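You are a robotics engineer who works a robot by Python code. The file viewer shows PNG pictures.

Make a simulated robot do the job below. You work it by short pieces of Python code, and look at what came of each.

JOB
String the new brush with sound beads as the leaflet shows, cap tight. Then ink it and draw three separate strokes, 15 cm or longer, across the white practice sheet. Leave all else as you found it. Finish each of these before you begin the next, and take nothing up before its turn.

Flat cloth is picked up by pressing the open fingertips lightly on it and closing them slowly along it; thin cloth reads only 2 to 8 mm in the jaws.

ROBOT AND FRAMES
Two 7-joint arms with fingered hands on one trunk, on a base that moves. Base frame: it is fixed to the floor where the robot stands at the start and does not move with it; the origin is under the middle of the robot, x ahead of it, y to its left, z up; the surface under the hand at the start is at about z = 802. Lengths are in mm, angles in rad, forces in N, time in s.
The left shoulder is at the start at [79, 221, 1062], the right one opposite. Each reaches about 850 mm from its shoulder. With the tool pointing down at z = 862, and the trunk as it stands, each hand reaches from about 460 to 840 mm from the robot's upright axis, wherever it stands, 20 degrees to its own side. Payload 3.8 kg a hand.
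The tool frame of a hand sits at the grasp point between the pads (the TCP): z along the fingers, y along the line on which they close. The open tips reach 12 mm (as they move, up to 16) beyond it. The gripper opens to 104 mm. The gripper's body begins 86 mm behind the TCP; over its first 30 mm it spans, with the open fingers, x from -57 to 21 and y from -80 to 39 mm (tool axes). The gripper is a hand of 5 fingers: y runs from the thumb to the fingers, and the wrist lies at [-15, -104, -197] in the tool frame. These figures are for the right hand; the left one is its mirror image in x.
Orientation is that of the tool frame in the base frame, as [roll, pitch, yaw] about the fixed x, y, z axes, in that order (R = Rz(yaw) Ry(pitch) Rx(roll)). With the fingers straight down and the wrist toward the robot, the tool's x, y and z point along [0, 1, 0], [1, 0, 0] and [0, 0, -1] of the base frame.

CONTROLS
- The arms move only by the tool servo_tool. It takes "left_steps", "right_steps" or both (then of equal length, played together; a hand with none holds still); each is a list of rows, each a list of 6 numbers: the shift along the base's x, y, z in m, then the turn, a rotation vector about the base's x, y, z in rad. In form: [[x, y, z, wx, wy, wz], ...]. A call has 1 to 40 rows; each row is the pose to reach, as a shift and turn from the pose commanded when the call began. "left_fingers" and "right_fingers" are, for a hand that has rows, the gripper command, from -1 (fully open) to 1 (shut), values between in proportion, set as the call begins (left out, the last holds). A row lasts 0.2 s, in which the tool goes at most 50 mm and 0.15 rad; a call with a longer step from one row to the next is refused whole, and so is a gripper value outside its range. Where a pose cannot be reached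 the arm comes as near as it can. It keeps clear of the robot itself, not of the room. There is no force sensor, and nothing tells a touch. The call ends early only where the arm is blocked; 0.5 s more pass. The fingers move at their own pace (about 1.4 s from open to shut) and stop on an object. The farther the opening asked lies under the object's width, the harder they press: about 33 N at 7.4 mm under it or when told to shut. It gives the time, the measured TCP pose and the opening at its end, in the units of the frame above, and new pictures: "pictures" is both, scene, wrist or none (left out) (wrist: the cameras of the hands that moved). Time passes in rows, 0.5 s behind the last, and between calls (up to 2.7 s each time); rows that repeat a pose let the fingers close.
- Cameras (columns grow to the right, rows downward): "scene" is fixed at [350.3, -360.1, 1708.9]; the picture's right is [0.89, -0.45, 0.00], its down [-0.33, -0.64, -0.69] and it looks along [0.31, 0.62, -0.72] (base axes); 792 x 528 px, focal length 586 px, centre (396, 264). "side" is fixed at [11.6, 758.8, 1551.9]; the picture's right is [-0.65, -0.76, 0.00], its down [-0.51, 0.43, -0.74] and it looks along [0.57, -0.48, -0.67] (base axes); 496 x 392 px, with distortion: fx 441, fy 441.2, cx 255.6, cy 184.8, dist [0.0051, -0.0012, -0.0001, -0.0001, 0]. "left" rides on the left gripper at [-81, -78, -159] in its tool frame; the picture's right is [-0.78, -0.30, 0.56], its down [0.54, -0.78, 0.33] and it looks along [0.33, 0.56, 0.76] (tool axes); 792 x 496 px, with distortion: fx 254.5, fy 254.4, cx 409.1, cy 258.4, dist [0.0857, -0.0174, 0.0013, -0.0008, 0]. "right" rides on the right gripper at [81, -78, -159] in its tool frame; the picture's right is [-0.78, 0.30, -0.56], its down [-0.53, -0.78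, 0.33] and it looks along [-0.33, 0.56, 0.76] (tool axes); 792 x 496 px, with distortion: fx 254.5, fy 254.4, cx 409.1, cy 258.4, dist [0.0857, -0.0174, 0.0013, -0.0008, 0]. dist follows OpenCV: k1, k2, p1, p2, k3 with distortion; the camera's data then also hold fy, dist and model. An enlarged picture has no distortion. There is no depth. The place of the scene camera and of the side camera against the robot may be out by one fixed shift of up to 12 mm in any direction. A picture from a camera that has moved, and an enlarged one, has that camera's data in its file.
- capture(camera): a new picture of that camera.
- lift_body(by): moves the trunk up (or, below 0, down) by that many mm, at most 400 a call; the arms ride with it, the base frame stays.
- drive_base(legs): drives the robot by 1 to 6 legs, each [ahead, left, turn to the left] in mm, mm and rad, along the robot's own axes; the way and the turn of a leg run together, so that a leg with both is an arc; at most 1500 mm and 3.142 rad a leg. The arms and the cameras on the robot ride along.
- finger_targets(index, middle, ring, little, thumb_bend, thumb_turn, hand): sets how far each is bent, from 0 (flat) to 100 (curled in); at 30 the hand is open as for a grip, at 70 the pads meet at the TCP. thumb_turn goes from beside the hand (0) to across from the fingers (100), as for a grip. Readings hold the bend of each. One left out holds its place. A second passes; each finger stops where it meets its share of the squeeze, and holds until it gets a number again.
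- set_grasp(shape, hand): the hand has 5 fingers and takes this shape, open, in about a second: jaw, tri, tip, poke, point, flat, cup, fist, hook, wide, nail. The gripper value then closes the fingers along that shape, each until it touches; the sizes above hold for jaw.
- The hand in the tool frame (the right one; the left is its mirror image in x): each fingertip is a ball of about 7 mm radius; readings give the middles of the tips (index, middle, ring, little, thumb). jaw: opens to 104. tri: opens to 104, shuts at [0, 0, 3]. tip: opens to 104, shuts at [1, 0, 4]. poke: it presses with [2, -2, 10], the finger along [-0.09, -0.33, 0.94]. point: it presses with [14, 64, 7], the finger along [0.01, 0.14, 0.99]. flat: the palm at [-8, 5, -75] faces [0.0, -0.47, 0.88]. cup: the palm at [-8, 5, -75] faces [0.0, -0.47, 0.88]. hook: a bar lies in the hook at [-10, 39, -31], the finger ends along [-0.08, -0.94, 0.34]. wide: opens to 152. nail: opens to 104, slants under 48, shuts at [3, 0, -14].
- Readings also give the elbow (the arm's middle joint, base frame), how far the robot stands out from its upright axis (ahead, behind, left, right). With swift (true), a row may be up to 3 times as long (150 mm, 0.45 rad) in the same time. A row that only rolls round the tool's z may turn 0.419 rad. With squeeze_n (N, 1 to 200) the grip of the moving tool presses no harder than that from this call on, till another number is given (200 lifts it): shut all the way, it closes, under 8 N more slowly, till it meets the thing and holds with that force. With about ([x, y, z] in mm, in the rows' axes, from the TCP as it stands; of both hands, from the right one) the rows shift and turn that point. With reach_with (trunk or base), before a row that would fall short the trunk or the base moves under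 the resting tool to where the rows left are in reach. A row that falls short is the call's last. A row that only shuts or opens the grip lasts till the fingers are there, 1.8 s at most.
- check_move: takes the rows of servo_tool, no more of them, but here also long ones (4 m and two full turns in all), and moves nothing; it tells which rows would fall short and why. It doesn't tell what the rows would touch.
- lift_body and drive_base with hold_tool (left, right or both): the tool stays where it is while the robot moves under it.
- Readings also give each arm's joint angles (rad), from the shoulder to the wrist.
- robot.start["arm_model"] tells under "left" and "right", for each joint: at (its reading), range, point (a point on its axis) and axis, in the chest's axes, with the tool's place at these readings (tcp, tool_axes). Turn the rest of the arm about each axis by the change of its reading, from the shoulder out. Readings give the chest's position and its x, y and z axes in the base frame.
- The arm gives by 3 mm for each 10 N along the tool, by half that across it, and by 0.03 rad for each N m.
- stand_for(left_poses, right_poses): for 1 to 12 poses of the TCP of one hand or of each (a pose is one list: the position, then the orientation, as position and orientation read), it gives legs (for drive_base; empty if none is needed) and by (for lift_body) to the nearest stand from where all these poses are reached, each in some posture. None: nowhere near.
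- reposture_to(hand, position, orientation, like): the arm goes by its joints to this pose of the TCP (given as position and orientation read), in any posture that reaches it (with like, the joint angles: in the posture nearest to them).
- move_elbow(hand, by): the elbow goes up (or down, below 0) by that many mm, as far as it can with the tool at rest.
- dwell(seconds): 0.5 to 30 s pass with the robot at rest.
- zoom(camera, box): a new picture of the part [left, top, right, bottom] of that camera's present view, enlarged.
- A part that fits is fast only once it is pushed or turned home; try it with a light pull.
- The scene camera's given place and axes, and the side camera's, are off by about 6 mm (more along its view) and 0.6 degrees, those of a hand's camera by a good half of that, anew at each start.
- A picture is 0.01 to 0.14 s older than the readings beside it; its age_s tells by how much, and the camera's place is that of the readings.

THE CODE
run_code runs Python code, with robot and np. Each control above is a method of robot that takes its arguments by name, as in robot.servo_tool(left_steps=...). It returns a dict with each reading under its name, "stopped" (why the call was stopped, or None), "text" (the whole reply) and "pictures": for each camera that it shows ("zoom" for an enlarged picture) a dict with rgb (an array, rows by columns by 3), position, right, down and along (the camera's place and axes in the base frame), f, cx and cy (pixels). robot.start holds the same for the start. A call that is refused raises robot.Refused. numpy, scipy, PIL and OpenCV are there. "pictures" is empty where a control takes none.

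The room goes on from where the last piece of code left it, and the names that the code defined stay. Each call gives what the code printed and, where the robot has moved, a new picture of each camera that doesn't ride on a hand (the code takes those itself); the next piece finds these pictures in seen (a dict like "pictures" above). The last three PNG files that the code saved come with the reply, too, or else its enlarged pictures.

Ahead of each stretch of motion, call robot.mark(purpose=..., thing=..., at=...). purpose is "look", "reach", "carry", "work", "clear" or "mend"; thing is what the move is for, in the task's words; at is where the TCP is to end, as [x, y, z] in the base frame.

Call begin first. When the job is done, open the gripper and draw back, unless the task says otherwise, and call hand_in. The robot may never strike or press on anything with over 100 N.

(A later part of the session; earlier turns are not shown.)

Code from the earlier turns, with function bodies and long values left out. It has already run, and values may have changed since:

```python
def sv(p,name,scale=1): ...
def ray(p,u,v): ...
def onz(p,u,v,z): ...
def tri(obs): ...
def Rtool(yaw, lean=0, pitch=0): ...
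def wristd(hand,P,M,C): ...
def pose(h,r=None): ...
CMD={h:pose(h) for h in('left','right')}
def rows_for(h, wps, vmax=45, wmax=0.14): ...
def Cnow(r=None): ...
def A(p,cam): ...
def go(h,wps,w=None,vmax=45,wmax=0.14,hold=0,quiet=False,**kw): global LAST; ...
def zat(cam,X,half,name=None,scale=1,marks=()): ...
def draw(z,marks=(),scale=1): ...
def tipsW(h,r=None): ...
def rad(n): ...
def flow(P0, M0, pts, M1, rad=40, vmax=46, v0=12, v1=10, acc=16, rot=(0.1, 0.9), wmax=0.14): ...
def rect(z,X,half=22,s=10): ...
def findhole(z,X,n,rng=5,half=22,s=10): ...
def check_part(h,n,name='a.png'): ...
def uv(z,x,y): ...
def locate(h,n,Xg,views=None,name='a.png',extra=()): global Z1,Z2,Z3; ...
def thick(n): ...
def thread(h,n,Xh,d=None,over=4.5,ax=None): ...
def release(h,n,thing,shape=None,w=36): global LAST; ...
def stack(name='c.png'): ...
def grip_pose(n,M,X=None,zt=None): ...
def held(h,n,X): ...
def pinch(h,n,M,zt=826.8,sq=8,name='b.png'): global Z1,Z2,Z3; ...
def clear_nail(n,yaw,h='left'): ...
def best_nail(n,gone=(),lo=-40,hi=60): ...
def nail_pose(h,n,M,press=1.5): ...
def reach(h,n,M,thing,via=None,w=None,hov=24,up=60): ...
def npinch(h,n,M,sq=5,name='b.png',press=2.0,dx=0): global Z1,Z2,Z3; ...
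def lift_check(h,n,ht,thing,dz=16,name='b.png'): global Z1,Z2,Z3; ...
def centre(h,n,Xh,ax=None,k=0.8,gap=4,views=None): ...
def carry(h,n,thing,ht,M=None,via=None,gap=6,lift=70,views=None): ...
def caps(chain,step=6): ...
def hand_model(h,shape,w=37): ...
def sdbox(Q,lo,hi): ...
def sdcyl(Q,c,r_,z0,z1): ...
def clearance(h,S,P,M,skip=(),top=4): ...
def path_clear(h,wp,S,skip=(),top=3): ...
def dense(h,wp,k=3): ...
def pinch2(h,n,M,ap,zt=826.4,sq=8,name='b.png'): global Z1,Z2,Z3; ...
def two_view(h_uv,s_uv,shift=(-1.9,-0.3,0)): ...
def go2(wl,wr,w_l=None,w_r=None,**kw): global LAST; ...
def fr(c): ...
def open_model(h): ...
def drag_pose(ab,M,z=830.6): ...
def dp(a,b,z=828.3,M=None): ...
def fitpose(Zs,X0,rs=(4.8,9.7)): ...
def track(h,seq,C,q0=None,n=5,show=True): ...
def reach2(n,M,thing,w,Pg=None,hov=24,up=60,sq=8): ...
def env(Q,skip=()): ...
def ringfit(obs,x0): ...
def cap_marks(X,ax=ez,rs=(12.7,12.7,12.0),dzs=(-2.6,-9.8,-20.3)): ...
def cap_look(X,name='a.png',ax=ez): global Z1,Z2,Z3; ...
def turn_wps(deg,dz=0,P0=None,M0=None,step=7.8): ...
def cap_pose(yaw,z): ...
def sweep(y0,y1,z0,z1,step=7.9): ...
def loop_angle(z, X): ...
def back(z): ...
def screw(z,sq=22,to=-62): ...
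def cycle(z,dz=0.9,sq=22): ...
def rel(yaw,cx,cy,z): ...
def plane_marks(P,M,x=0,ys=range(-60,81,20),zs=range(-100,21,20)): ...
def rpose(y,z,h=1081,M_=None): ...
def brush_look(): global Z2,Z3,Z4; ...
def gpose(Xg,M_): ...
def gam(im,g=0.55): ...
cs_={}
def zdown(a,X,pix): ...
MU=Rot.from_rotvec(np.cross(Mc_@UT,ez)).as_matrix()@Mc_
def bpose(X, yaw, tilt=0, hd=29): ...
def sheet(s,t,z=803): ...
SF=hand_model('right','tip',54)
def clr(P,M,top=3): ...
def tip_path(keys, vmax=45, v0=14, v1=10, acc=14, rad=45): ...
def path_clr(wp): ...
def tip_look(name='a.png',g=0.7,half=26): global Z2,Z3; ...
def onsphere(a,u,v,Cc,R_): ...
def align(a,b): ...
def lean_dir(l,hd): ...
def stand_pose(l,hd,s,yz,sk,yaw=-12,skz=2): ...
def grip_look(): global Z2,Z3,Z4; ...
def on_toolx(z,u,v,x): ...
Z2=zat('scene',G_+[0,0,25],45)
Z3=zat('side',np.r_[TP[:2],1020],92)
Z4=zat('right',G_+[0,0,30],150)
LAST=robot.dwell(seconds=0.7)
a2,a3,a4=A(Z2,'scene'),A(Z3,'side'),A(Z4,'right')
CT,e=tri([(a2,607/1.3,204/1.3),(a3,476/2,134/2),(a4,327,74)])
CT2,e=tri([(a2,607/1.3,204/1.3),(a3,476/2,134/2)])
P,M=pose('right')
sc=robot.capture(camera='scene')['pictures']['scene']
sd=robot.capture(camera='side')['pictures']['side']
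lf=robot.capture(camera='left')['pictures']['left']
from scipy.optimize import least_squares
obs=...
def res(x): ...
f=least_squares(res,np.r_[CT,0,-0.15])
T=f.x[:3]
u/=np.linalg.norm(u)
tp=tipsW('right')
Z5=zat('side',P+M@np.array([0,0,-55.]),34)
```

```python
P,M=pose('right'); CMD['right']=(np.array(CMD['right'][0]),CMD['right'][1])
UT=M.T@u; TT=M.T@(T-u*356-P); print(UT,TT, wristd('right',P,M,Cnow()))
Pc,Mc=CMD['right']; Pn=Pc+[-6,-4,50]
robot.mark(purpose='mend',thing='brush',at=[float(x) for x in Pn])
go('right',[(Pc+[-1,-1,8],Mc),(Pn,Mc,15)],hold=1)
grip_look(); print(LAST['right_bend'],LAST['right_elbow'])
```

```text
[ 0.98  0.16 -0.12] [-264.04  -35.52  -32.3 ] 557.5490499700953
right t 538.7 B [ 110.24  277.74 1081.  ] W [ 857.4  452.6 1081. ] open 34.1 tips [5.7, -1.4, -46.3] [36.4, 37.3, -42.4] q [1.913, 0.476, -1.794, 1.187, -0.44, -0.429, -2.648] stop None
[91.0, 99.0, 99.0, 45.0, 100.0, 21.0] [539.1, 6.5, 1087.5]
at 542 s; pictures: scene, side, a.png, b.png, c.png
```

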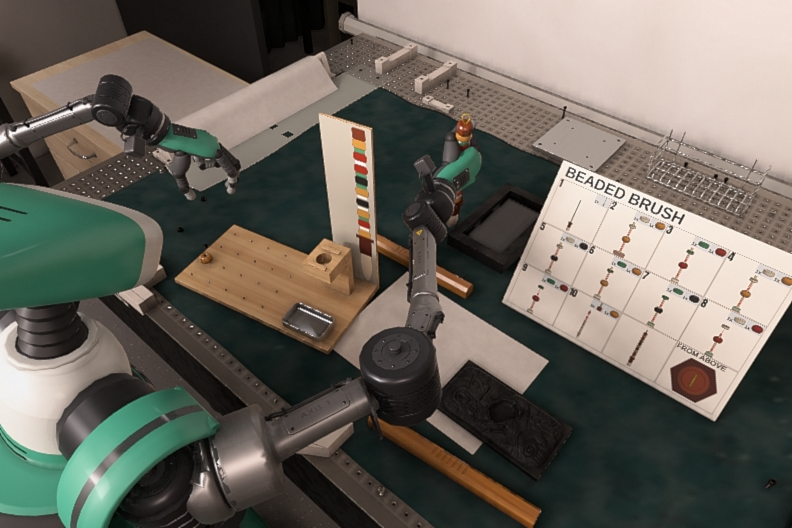

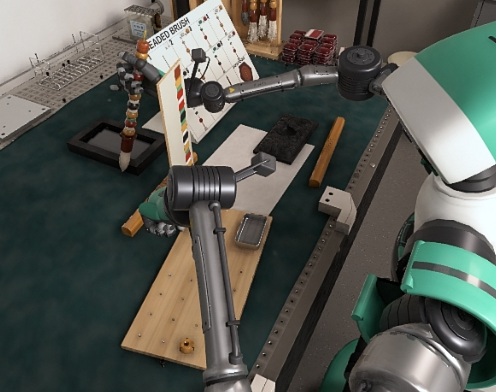

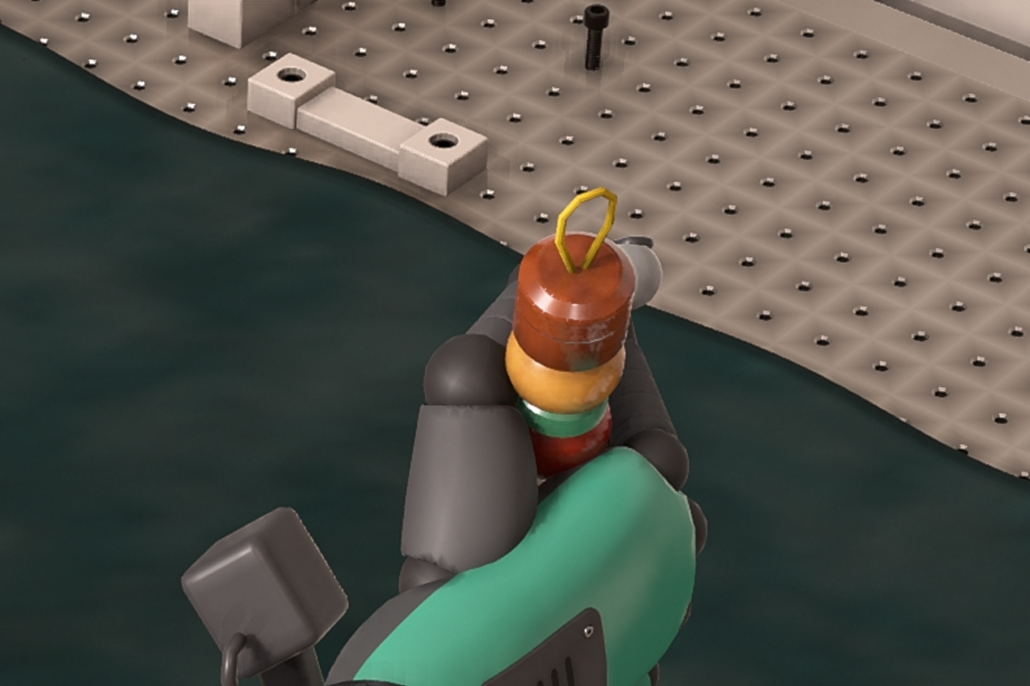

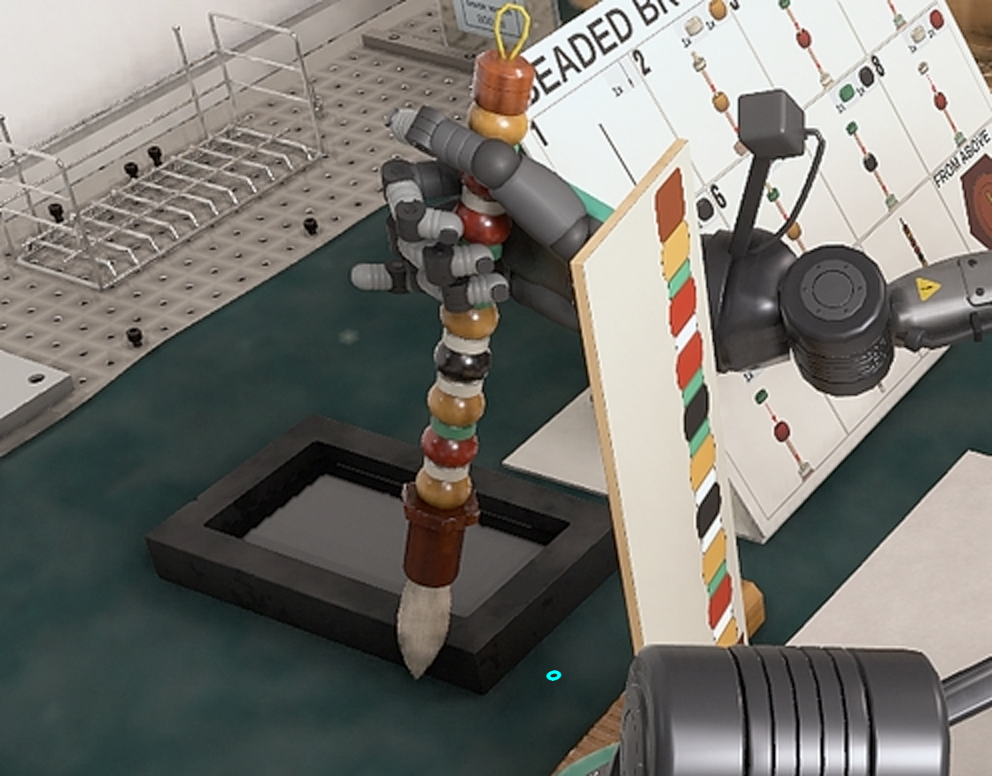

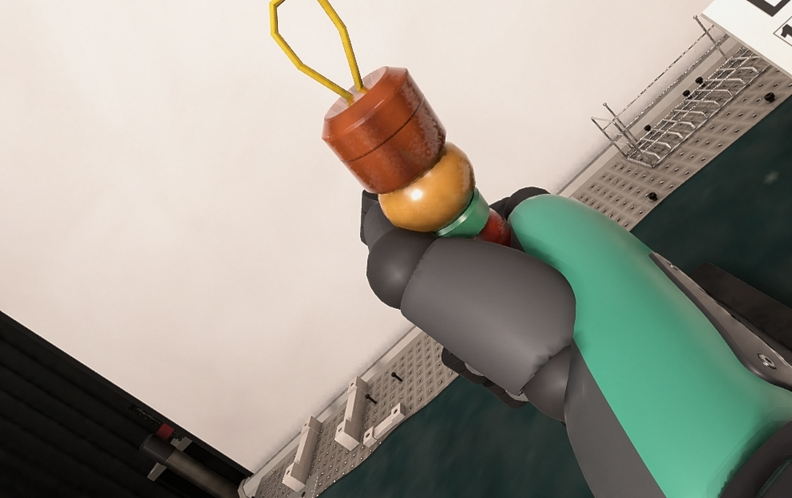

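```python
def fit_rod(top,obs,u0=(0,-0.15),known=()):
    T0,_=tri(top)
    def res(x):
        T=x[:3]; u=np.array([x[3],x[4],1]); u/=np.linalg.norm(u); r=[]
        for a,uu,vv in top:
            o,d=ray(a,uu,vv); r+=list(np.cross(T-o,d))
        for a,uu,vv in obs:
            o,d=ray(a,uu,vv); n=np.cross(d,u); n/=np.linalg.norm(n); r.append((T-o)@n)
        for s,(a,uu,vv) in known:
            o,d=ray(a,uu,vv); r+=list(np.cross(T-u*s-o,d))
        return r
    f=least_squares(res,np.r_[T0,u0]); T=f.x[:3]; u=np.array([f.x[3],f.x[4],1]); u/=np.linalg.norm(u); return T,u,np.round(f.fun,1)
a2,a3,a4=A(Z2,'scene'),A(Z3,'side'),A(Z4,'right'); P,M=pose('right')
T,u,e=fit_rod([(a2,578/1.3,268/1.3),(a3,507/2,62/2),(a4,356,96)],[(a2,565/1.3,365/1.3),(a4,427,187),(a3,483/2,222/2),(a3,463/2,362/2),(a3,456/2,404/2),(a3,450/2,445/2),(a3,444/2,486/2)],known=[(356,(a3,417/2,680/2))])
print(T,u,np.degrees(np.arccos(u[2])),e); print('tool',M.T@u,M.T@(T-P),'tip',T-356*u)
old4=Z4['rgb'].copy()
Zs=zat('scene',T-u*250,50); sv(gam(draw(Zs,[('pts',[T-u*k for k in range(0,360,20)])],1.3),0.7),'a.png')
z4=zat('right',P+M@np.array([10,0,-55.])+[0,0,30],150); sv(np.vstack([old4[:300],z4['rgb'][:300]]),'c.png')
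Z5=zat('side',P+M@np.array([0,0,-55.]),34); sv(gam(draw(Z5,[],2),0.6),'b.png')
```

```text
[ 837.02  364.69 1156.41] [-0.13 -0.26  0.96] 17.06527505490797 [-0.1  0.  -0.1 -0.2  0.  -0.4 -0.  -0.1  0.6 -0.4 -0.  -0.  -0.2  0.2  0.2  0.3 -0.1  0.2 -0.2]
tool [ 0.96  0.07 -0.26] [ 77.57   9.24 -87.91] tip [883.4  458.3  816.08]
at 549 s; pictures: a.png, c.png, b.png
```

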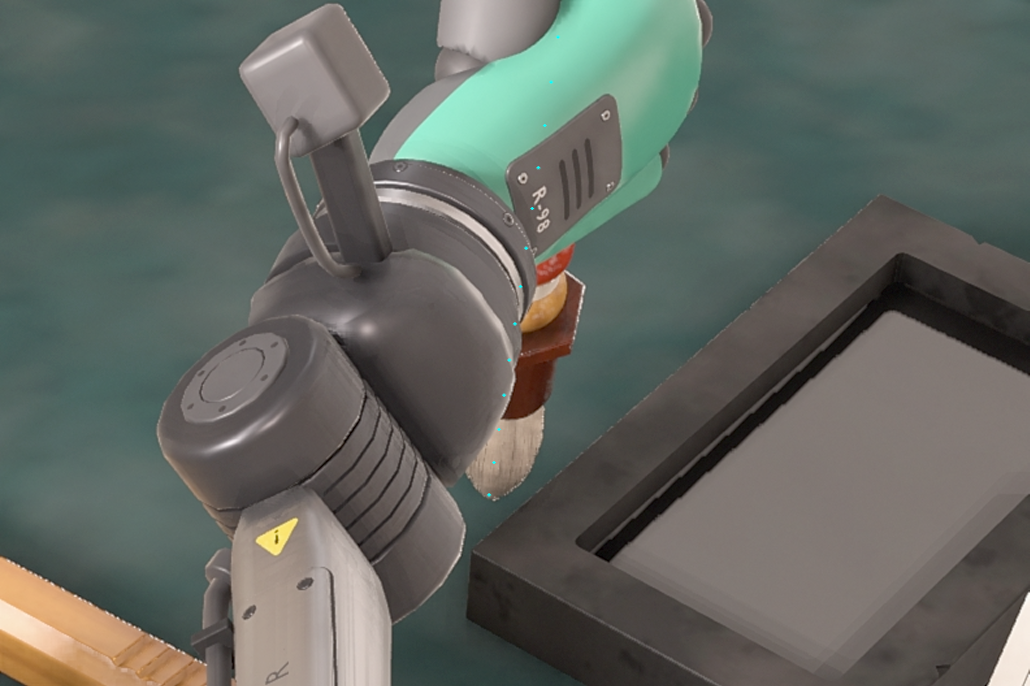

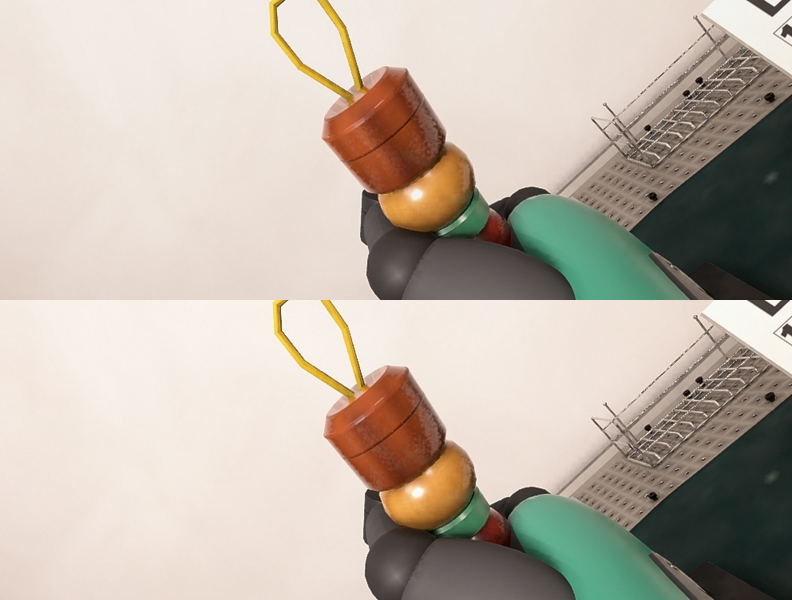

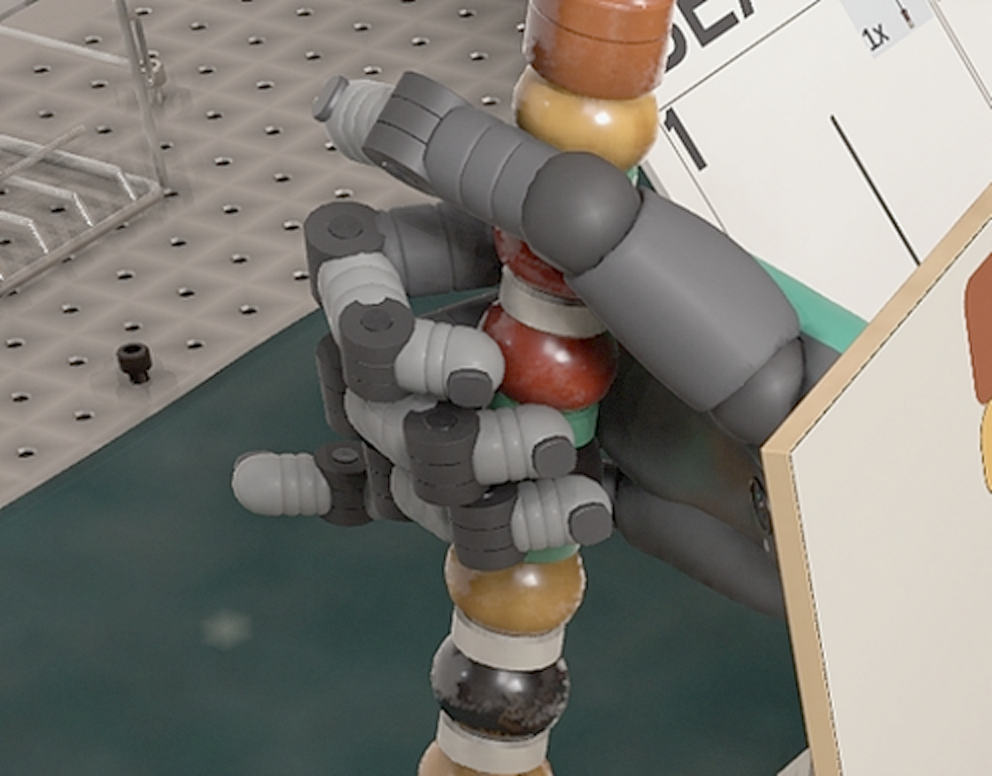

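```python
def set_rod(T,u,P,M):
    global UT,TT,MU
    UT=M.T@u; TT=M.T@(T-u*356-P); M15=Rtool(15,-90); MU=align(M15@UT,np.array([0,0,1.]))@M15
    print('UT',UT,'TT',TT)
set_rod(T,u,P,M)
print({k:v.shape for k,v in SF.items()})
for k in SF:
    if 'brush' in k or 'rod' in k or 'brist' in k: print(k,SF[k])
C=Cnow()
for yaw in (-25,-15,-5,5):
    print(yaw,[int(wristd('right',*bpose(X,yaw),C)) for X in ([939.6,386.6,812],[930,380,812],[930,380,860],sheet(85,20),sheet(85,220),sheet(185,20),sheet(185,220))])
print(sheet(85,20),sheet(85,220),sheet(185,20),sheet(185,220))
z4b=zat('right',P+M@np.array([10,0,-55.])+[0,0,30],150); sv(np.vstack([old4[:260],z4['rgb'][:260],z4b['rgb'][:260]]),'c.png'); print(robot.capture(camera='right')['text'][-100:])
```

```text
UT [ 0.96  0.07 -0.26] TT [-265.86  -14.2     2.9 ]
{'thumb': (17, 4), 'index': (18, 4), 'curl': (38, 4), 'palm': (30, 4), 'wrist': (7, 4), 'cam': (7, 4), 'brush': (67, 4)}
brush [[-259.64  -17.83  -62.58    1.5 ]
 [-251.16  -17.4   -62.7     5.25]
 [-242.67  -16.98  -62.83    9.  ]
 [-242.67  -16.98  -62.83    9.  ]
 [-236.01  -16.64  -62.92   10.17]
 [-229.35  -16.31  -63.02   11.33]
 [-222.69  -15.97  -63.11   12.5 ]
 [-222.69  -15.97  -63.11   12.5 ]
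 [-216.34  -15.65  -63.21   12.64]
 [-209.98  -15.33  -63.3    12.77]
 [-203.63  -15.02  -63.39   12.91]
 [-197.27  -14.7   -63.48   13.05]
 [-190.92  -14.38  -63.57   13.18]
 [-184.56  -14.06  -63.67   13.32]
 [-178.21  -13.74  -63.76   13.45]
 [-171.85  -13.42  -63.85   13.59]
 [-165.5   -13.1   -63.94   13.73]
 [-159.14  -12.78  -64.03   13.86]
 [-152.79  -12.46  -64.12   14.  ]
 [-152.79  -12.46  -64.12   14.  ]
 [-147.8   -12.21  -64.2    20.  ]
 [-147.8   -12.21  -64.2    20.  ]
 [-140.81  -11.86  -64.3    13.  ]
 [-140.81  -11.86  -64.3    13.  ]
 [-134.81  -11.56  -64.38   13.  ]
 [-128.82  -11.26  -64.47   13.  ]
 [-122.83  -10.96  -64.56   13.  ]
 [-116.84  -10.65  -64.64   13.  ]
 [-110.85  -10.35  -64.73   13.  ]
 [-104.86  -10.05  -64.82   13.  ]
 [ -98.86   -9.75  -64.9    13.  ]
 [ -92.87   -9.45  -64.99   13.  ]
 [ -86.88   -9.15  -65.08   13.  ]
 [ -80.89   -8.85  -65.16   13.  ]
 [ -74.9    -8.55  -65.25   13.  ]
 [ -68.9    -8.25  -65.34   13.  ]
 [ -62.91   -7.95  -65.42   13.  ]
 [ -56.92   -7.64  -65.51   13.  ]
 [ -50.93   -7.34  -65.6    13.  ]
 [ -44.94   -7.04  -65.68   13.  ]
 [ -38.95   -6.74  -65.77   13.  ]
 [ -32.95   -6.44  -65.86   13.  ]
 [ -26.96   -6.14  -65.94   13.  ]
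 [ -20.97   -5.84  -66.03   13.  ]
 [ -14.98   -5.54  -66.12   13.  ]
 [  -8.99   -5.24  -66.2    13.  ]
 [  -2.99   -4.94  -66.29   13.  ]
 [   3.     -4.63  -66.37   13.  ]
 [   8.99   -4.33  -66.46   13.  ]
 [  14.98   -4.03  -66.55   13.  ]
 [  20.97   -3.73  -66.63   13.  ]
 [  26.96   -3.43  -66.72   13.  ]
 [  32.96   -3.13  -66.81   13.  ]
 [  38.95   -2.83  -66.89   13.  ]
 [  44.94   -2.53  -66.98   13.  ]
 [  50.93   -2.23  -67.07   13.  ]
 [  56.92   -1.93  -67.15   13.  ]
 [  62.92   -1.62  -67.24   13.  ]
 [  68.91   -1.32  -67.33   13.  ]
 [  74.9    -1.02  -67.41   13.  ]
 [  80.89   -0.72  -67.5    13.  ]
 [  86.88   -0.42  -67.59   13.  ]
 [  92.87   -0.12  -67.67   13.  ]
 [  92.87   -0.12  -67.67   13.  ]
 [ 100.86    0.28  -67.79   11.33]
 [ 108.85    0.68  -67.9     9.67]
 [ 116.84    1.08  -68.02    8.  ]]
-25 [623, 612, 616, 430, 237, 423, 224]
-15 [624, 613, 617, 429, 233, 429, 233]
-5 [632, 620, 625, 436, 237, 442, 249]
5 [645, 634, 638, 450, 250, 461, 271]
[760.1  309.73 803.  ] [574.98 234.07 803.  ] [797.63 217.08 803.  ] [612.5  141.42 803.  ]
taken
at 554 s; pictures: c.png
```

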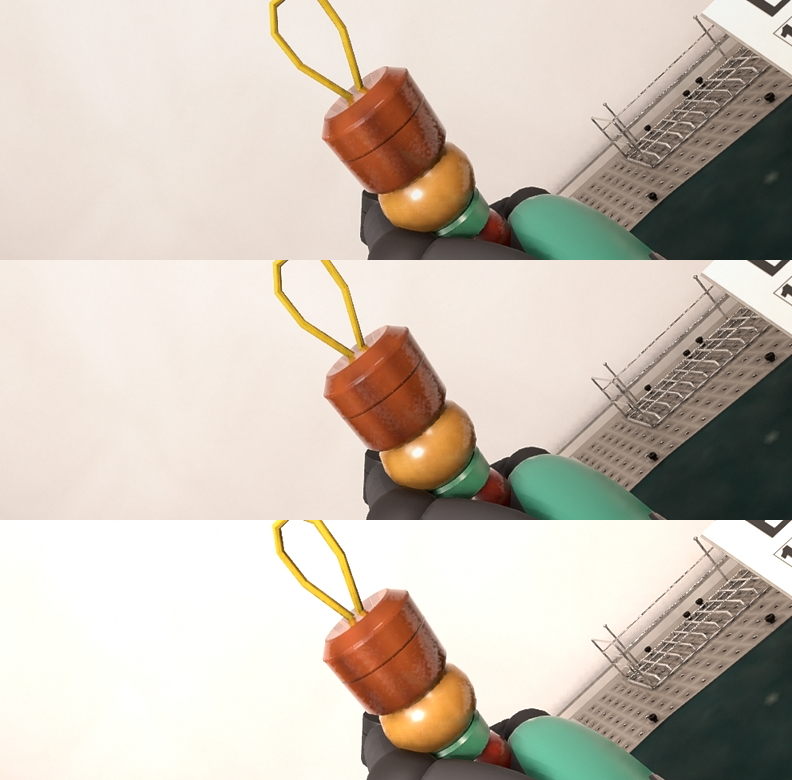

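```python
bs=SF['brush'].copy(); BS=np.c_[np.linalg.norm(bs[:,:3]-bs[0,:3],axis=1),bs[:,3]]
def upd_brush(): SF['brush']=np.c_[TT+BS[:,:1]*UT,BS[:,1]]
upd_brush()
Pc,Mc=CMD['right']; tip0=Pc+Mc@TT
DIP=np.array([936,384,812.])
Pd,Md=bpose(DIP,-15,4)
def tipflow(tips,M1,rad=30,vmax=30,v0=10,v1=8,acc=10,rot=(0.1,0.85),M0=None,X0=None):
    Pc,Mc=CMD['right']; M0=Mc if M0 is None else M0; X0=Pc+Mc@TT if X0 is None else X0
    return [(x-m@TT,m,50) for x,m,_ in flow(X0,M0,tips,M1,rad=rad,vmax=vmax,v0=v0,v1=v1,acc=acc,rot=rot,wmax=0.05)]
wp=tipflow([tip0+[-3,3,48],DIP+[-3,-2,52],DIP+[-2,-1,30]],Md,rad=25,rot=(0.1,0.95))
print(len(wp)); 
for p,m,_ in wp: print(p.round(),(p+m@TT).round(),clr(p,m,2),int(wristd('right',p,m,C)))
print(clr(Pd,Md))
r=robot.check_move(right_steps=rows_for('right',wp+[(Pd,Md)])); print(r['text'])
q=track('right',[('dip',Pd,Md)],C)
for yaw in (0,15,30):
    print('yaw',yaw); qq=track('right',[('dip',Pd,Md)]+[(f's{s}t{t}',*bpose(sheet(s,t),yaw)) for s,t in ((85,20),(85,210),(135,20),(135,210),(185,20),(185,210))],C,q0=q)
```

```text
8
[ 858.  451. 1092.] [886. 458. 827.] [(5.9, 'brush', 'rim'), (52.9, 'wrist', 'card')] 547
[ 860.  459. 1111.] [885. 459. 846.] [(18.7, 'brush', 'rim'), (45.2, 'wrist', 'card')] 551
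[ 871.  460. 1129.] [891. 449. 864.] [(27.6, 'brush', 'rim'), (47.2, 'wrist', 'card')] 561
[ 887.  453. 1130.] [903. 430. 865.] [(28.5, 'brush', 'rim'), (59.9, 'wrist', 'card')] 570
[ 904.  446. 1128.] [915. 411. 865.] [(32.6, 'brush', 'rim'), (73.1, 'wrist', 'card')] 581
[ 921.  438. 1124.] [927. 392. 862.] [(33.4, 'brush', 'rim'), (86.5, 'wrist', 'card')] 592
[ 931.  438. 1110.] [933. 383. 850.] [(27.1, 'brush', 'rim'), (81.5, 'curl', 'leaflet edge')] 599
[ 932.  438. 1102.] [934. 383. 842.] [(23.8, 'brush', 'rim'), (79.1, 'curl', 'leaflet edge')] 599
[(15.0, 'brush', 'rim'), (72.9, 'curl', 'leaflet edge'), (75.5, 'palm', 'leaflet edge')]
every row is in reach
right fingertips at the last pose, as now bent (base frame): [[919.0, 398.0, 1089.0], [911.0, 387.0, 1075.0], [907.0, 380.0, 1061.0], [972.0, 407.0, 1039.0], [955.0, 400.0, 1122.0]]
dip 600 err 0.0 [ 2.1   0.22 -2.28  0.74 -0.08 -0.13 -2.59] margin 0.28 elbow [ 524.   74. 1129.]
yaw 0
dip 600 err 0.0 [ 2.13  0.19 -2.38  0.74 -0.23 -0.13 -2.35] margin 0.19 elbow [ 521.   79. 1135.]
s85t20 442 err 0.0 [ 2.56  0.68 -2.48  1.76 -0.41 -0.31 -2.35] margin 0.09 elbow [ 487.  -79. 1210.]
s85t210 253 err 10.6 [ 2.85  1.13 -2.57  2.5   0.04 -0.62 -3.  ] margin 0.0 elbow [ 429. -198. 1171.]
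s135t20 444 err 2.9 [ 2.44  0.9  -2.3   1.75 -0.24 -0.17 -2.75] margin 0.25 elbow [ 487. -130. 1164.]
s135t210 256 err 35.1 [ 2.73  1.4  -2.57  2.44 -0.23 -0.43 -3.  ] margin 0.0 elbow [ 409. -237. 1101.]
s185t20 451 err 22.8 [ 2.41  1.03 -2.25  1.72 -0.31 -0.04 -2.77] margin 0.24 elbow [ 477. -159. 1144.]
s185t210 269 err 32.3 [ 0.66  1.92 -0.41  2.45 -0.08 -0.19 -3.  ] margin 0.0 elbow [ 340. -257. 1158.]
yaw 15
dip 600 err 0.0 [ 2.13  0.19 -2.38  0.74 -0.23 -0.13 -2.35] margin 0.19 elbow [ 521.   79. 1135.]
s85t20 469 err 0.0 [ 2.03  0.92 -1.78  1.63 -0.82  0.15 -2.41] margin 0.59 elbow [ 509. -120. 1101.]
s85t210 280 err 9.9 [ 2.82  1.28 -2.57  2.39 -0.15 -0.17 -3.  ] margin 0.0 elbow [ 419. -222. 1135.]
s135t20 474 err 0.0 [ 2.04  1.01 -1.79  1.61 -0.47  0.24 -2.79] margin 0.21 elbow [ 497. -144. 1098.]
s135t210 289 err 0.0 [ 2.29  1.58 -1.95  2.38 -1.59  0.23 -1.7 ] margin 0.14 elbow [ 383. -255. 1066.]
s185t20 485 err 0.0 [ 1.61  1.07 -1.23  1.55 -0.87  0.46 -2.58] margin 0.42 elbow [ 489. -159. 1041.]
s185t210 306 err 0.0 [ 1.42  1.71 -1.11  2.31 -0.75  0.25 -2.53] margin 0.2 elbow [ 350. -269. 1082.]
yaw 30
dip 600 err 0.0 [ 2.13  0.19 -2.38  0.74 -0.23 -0.13 -2.35] margin 0.19 elbow [ 521.   79. 1135.]
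s85t20 505 err 0.0 [ 1.68  0.86 -1.31  1.44 -0.67  0.57 -2.79] margin 0.21 elbow [ 518. -104. 1045.]
s85t210 317 err 0.0 [ 1.45  1.4  -1.11  2.27 -0.98  0.34 -2.36] margin 0.24 elbow [ 424. -228. 1050.]
s135t20 513 err 0.0 [ 1.4   0.84 -0.86  1.4  -0.95  0.8  -2.7 ] margin 0.3 elbow [ 509. -107.  996.]
s135t210 329 err 0.0 [ 0.91  1.51 -0.56  2.22 -0.64  0.45 -2.7 ] margin 0.29 elbow [ 394. -249. 1053.]
s185t20 525 err 0.0 [ 1.31  0.84 -0.67  1.33 -0.99  0.95 -2.74] margin 0.26 elbow [ 503. -112.  983.]
s185t210 348 err 0.0 [ 0.23  1.23  0.25  2.15 -0.91  0.76 -2.55] margin 0.36 elbow [ 377. -242.  975.]
at 557 s; pictures: scene, side
```

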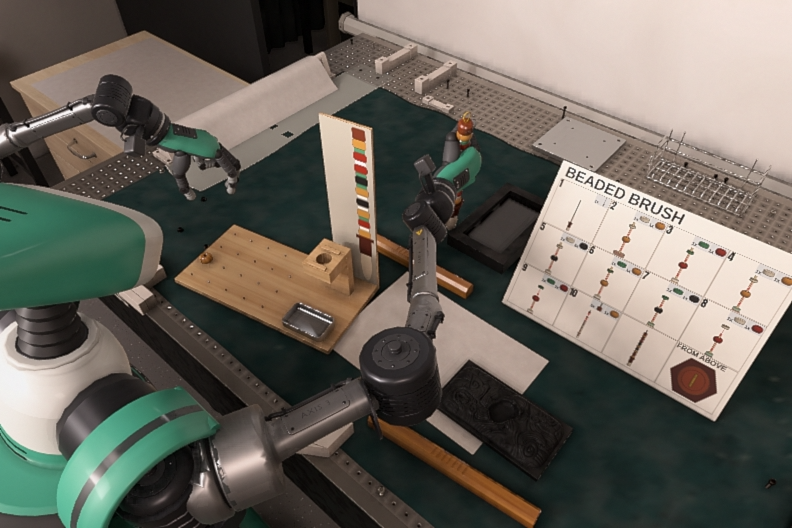

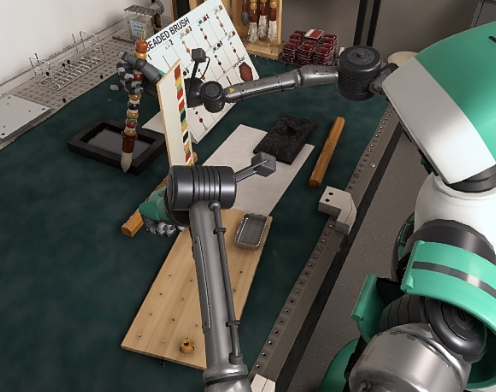

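```python
wp=tipflow([tip0+[-4,5,52],DIP+[-3,-2,60],DIP+[-2,-1,34]],Md,rad=22,vmax=20,rot=(0.2,0.92))
robot.mark(purpose='carry',thing='brush to the ink stone',at=[float(x) for x in wp[-1][0]])
go('right',wp)
P,M=pose('right'); G_=P+M@np.array([10,0,-55.])
Z4=zat('right',G_+[0,0,30],150); Z2=zat('scene',P+M@(TT+UT*230),75); Z3=zat('side',P+M@(TT+UT*190),85)
mk=[('pts',[P+M@(TT+UT*k) for k in (0,20,40,120,356)])]
sv(gam(draw(Z2,mk,1.5),0.8),'a.png'); sv(gam(draw(Z3,mk,2),0.8),'b.png'); sv(draw(Z4,mk),'c.png'); print(LAST['right_bend'],LAST['right_elbow'])
```

```text
right t 560.5 B [ 162.64  333.09 1106.6 ] W [ 932.7  440.8 1106.6] open 34.0 tips [5.7, -1.4, -46.3] [36.4, 37.3, -42.4] q [2.211, 0.178, -2.403, 0.733, 0.148, -0.08, -2.676] stop None
[91.0, 99.0, 99.0, 45.0, 99.0, 21.0] [518.0, 81.6, 1150.0]
at 564 s; pictures: scene, side, a.png, b.png, c.png
```

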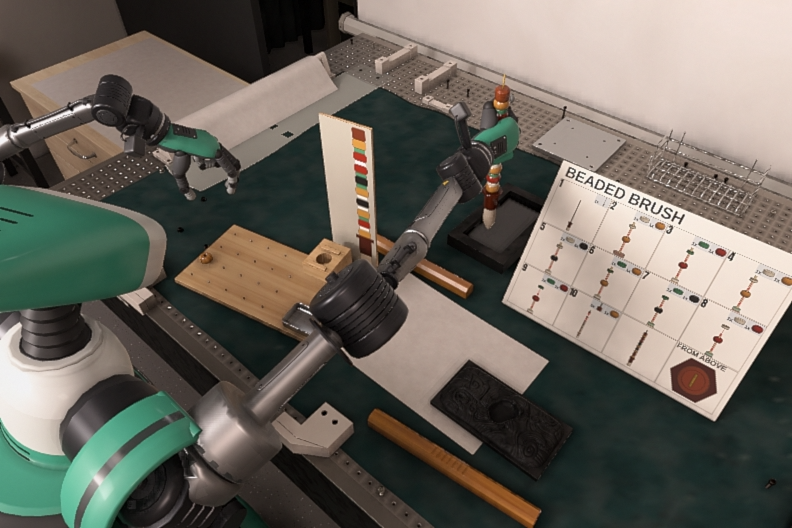

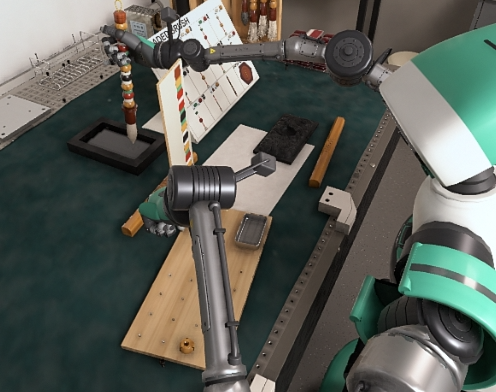

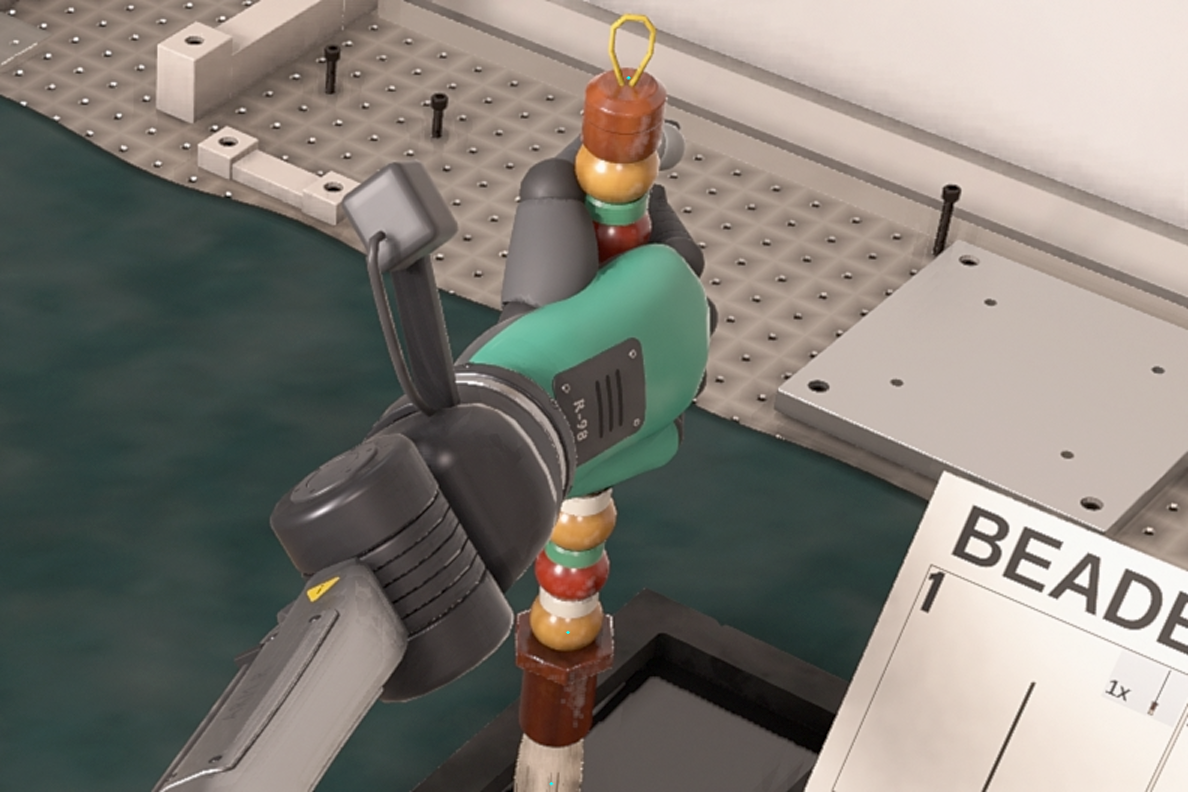

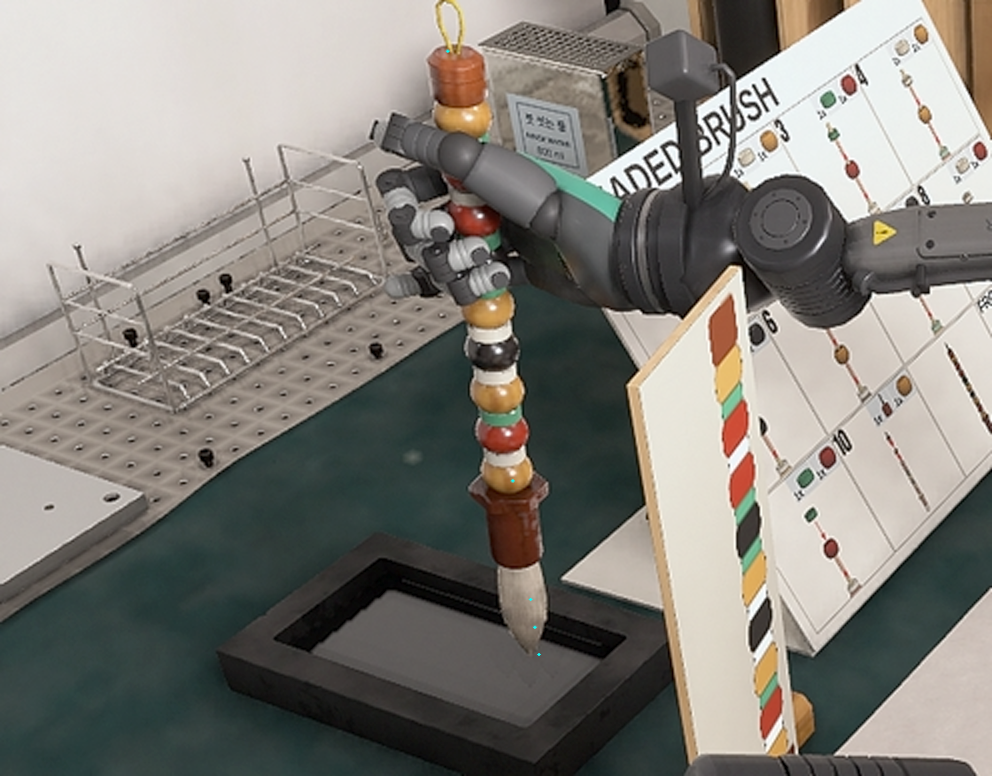

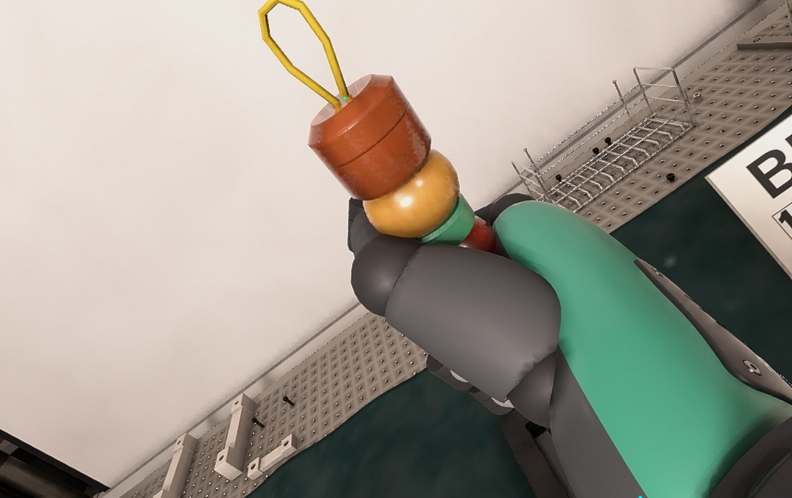

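```python
robot.mark(purpose='work',thing='ink the brush',at=[float(x) for x in Pd])
Pc,Mc=CMD['right']
go('right',[(Pc+(Pd-Pc)*0.45,Md),(Pc+(Pd-Pc)*0.8,Md),(Pd,Md)],hold=3)
tip_look('a.png',0.6,26); print(LAST['right_bend'])
```

```text
right t 565.9 B [ 164.04  333.7  1072.  ] W [ 934.  440. 1072.] open 34.0 tips [5.7, -1.4, -46.3] [36.4, 37.3, -42.4] q [2.119, 0.215, -2.279, 0.738, 0.028, -0.124, -2.695] stop None
[91.0, 99.0, 99.0, 45.0, 99.0, 21.0]
at 568 s; pictures: scene, side, a.png
```

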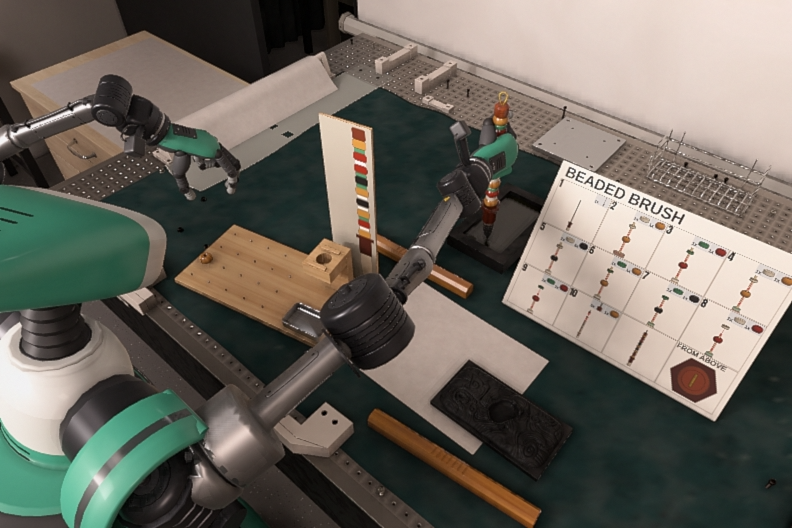

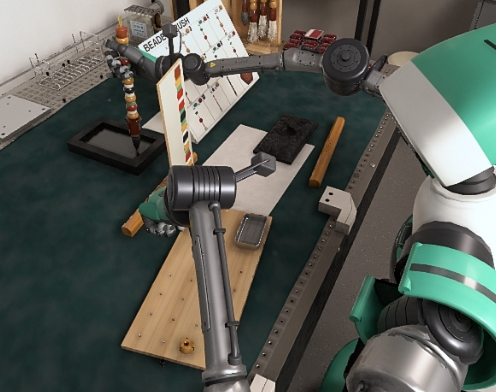

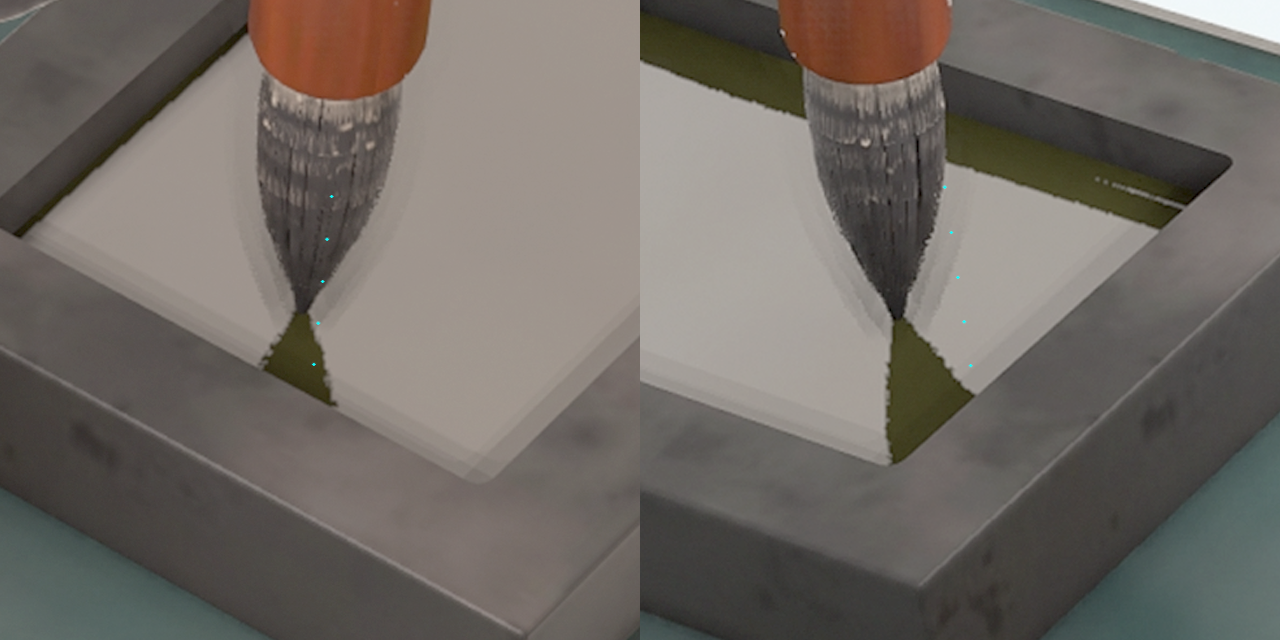

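```python
print(tri([uv(Z2,303,314),uv(Z3,897-640,320)]))
def rod_look(n=None):
    global Z2,Z3,Z4,PM
    P,M=PM=pose('right'); G_=P+M@np.array([10,0,-55.])
    Z4=zat('right',G_+[0,0,30],150); Z2=zat('scene',P+M@(TT+UT*205),88); Z3=zat('side',P+M@(TT+UT*195),n or 86)
    mk=[('pts',[P+M@(TT+UT*k) for k in (0,20,40,120,356)])]
    sv(gam(draw(Z2,mk,1.5),0.7),'a.png'); sv(gam(draw(Z3,mk,2),0.7),'b.png'); sv(draw(Z4,mk),'c.png')
rod_look()
```

```text
(array([939.97, 391.66, 820.07]), [3.9, 3.9])
at 574 s; pictures: a.png, b.png, c.png
```

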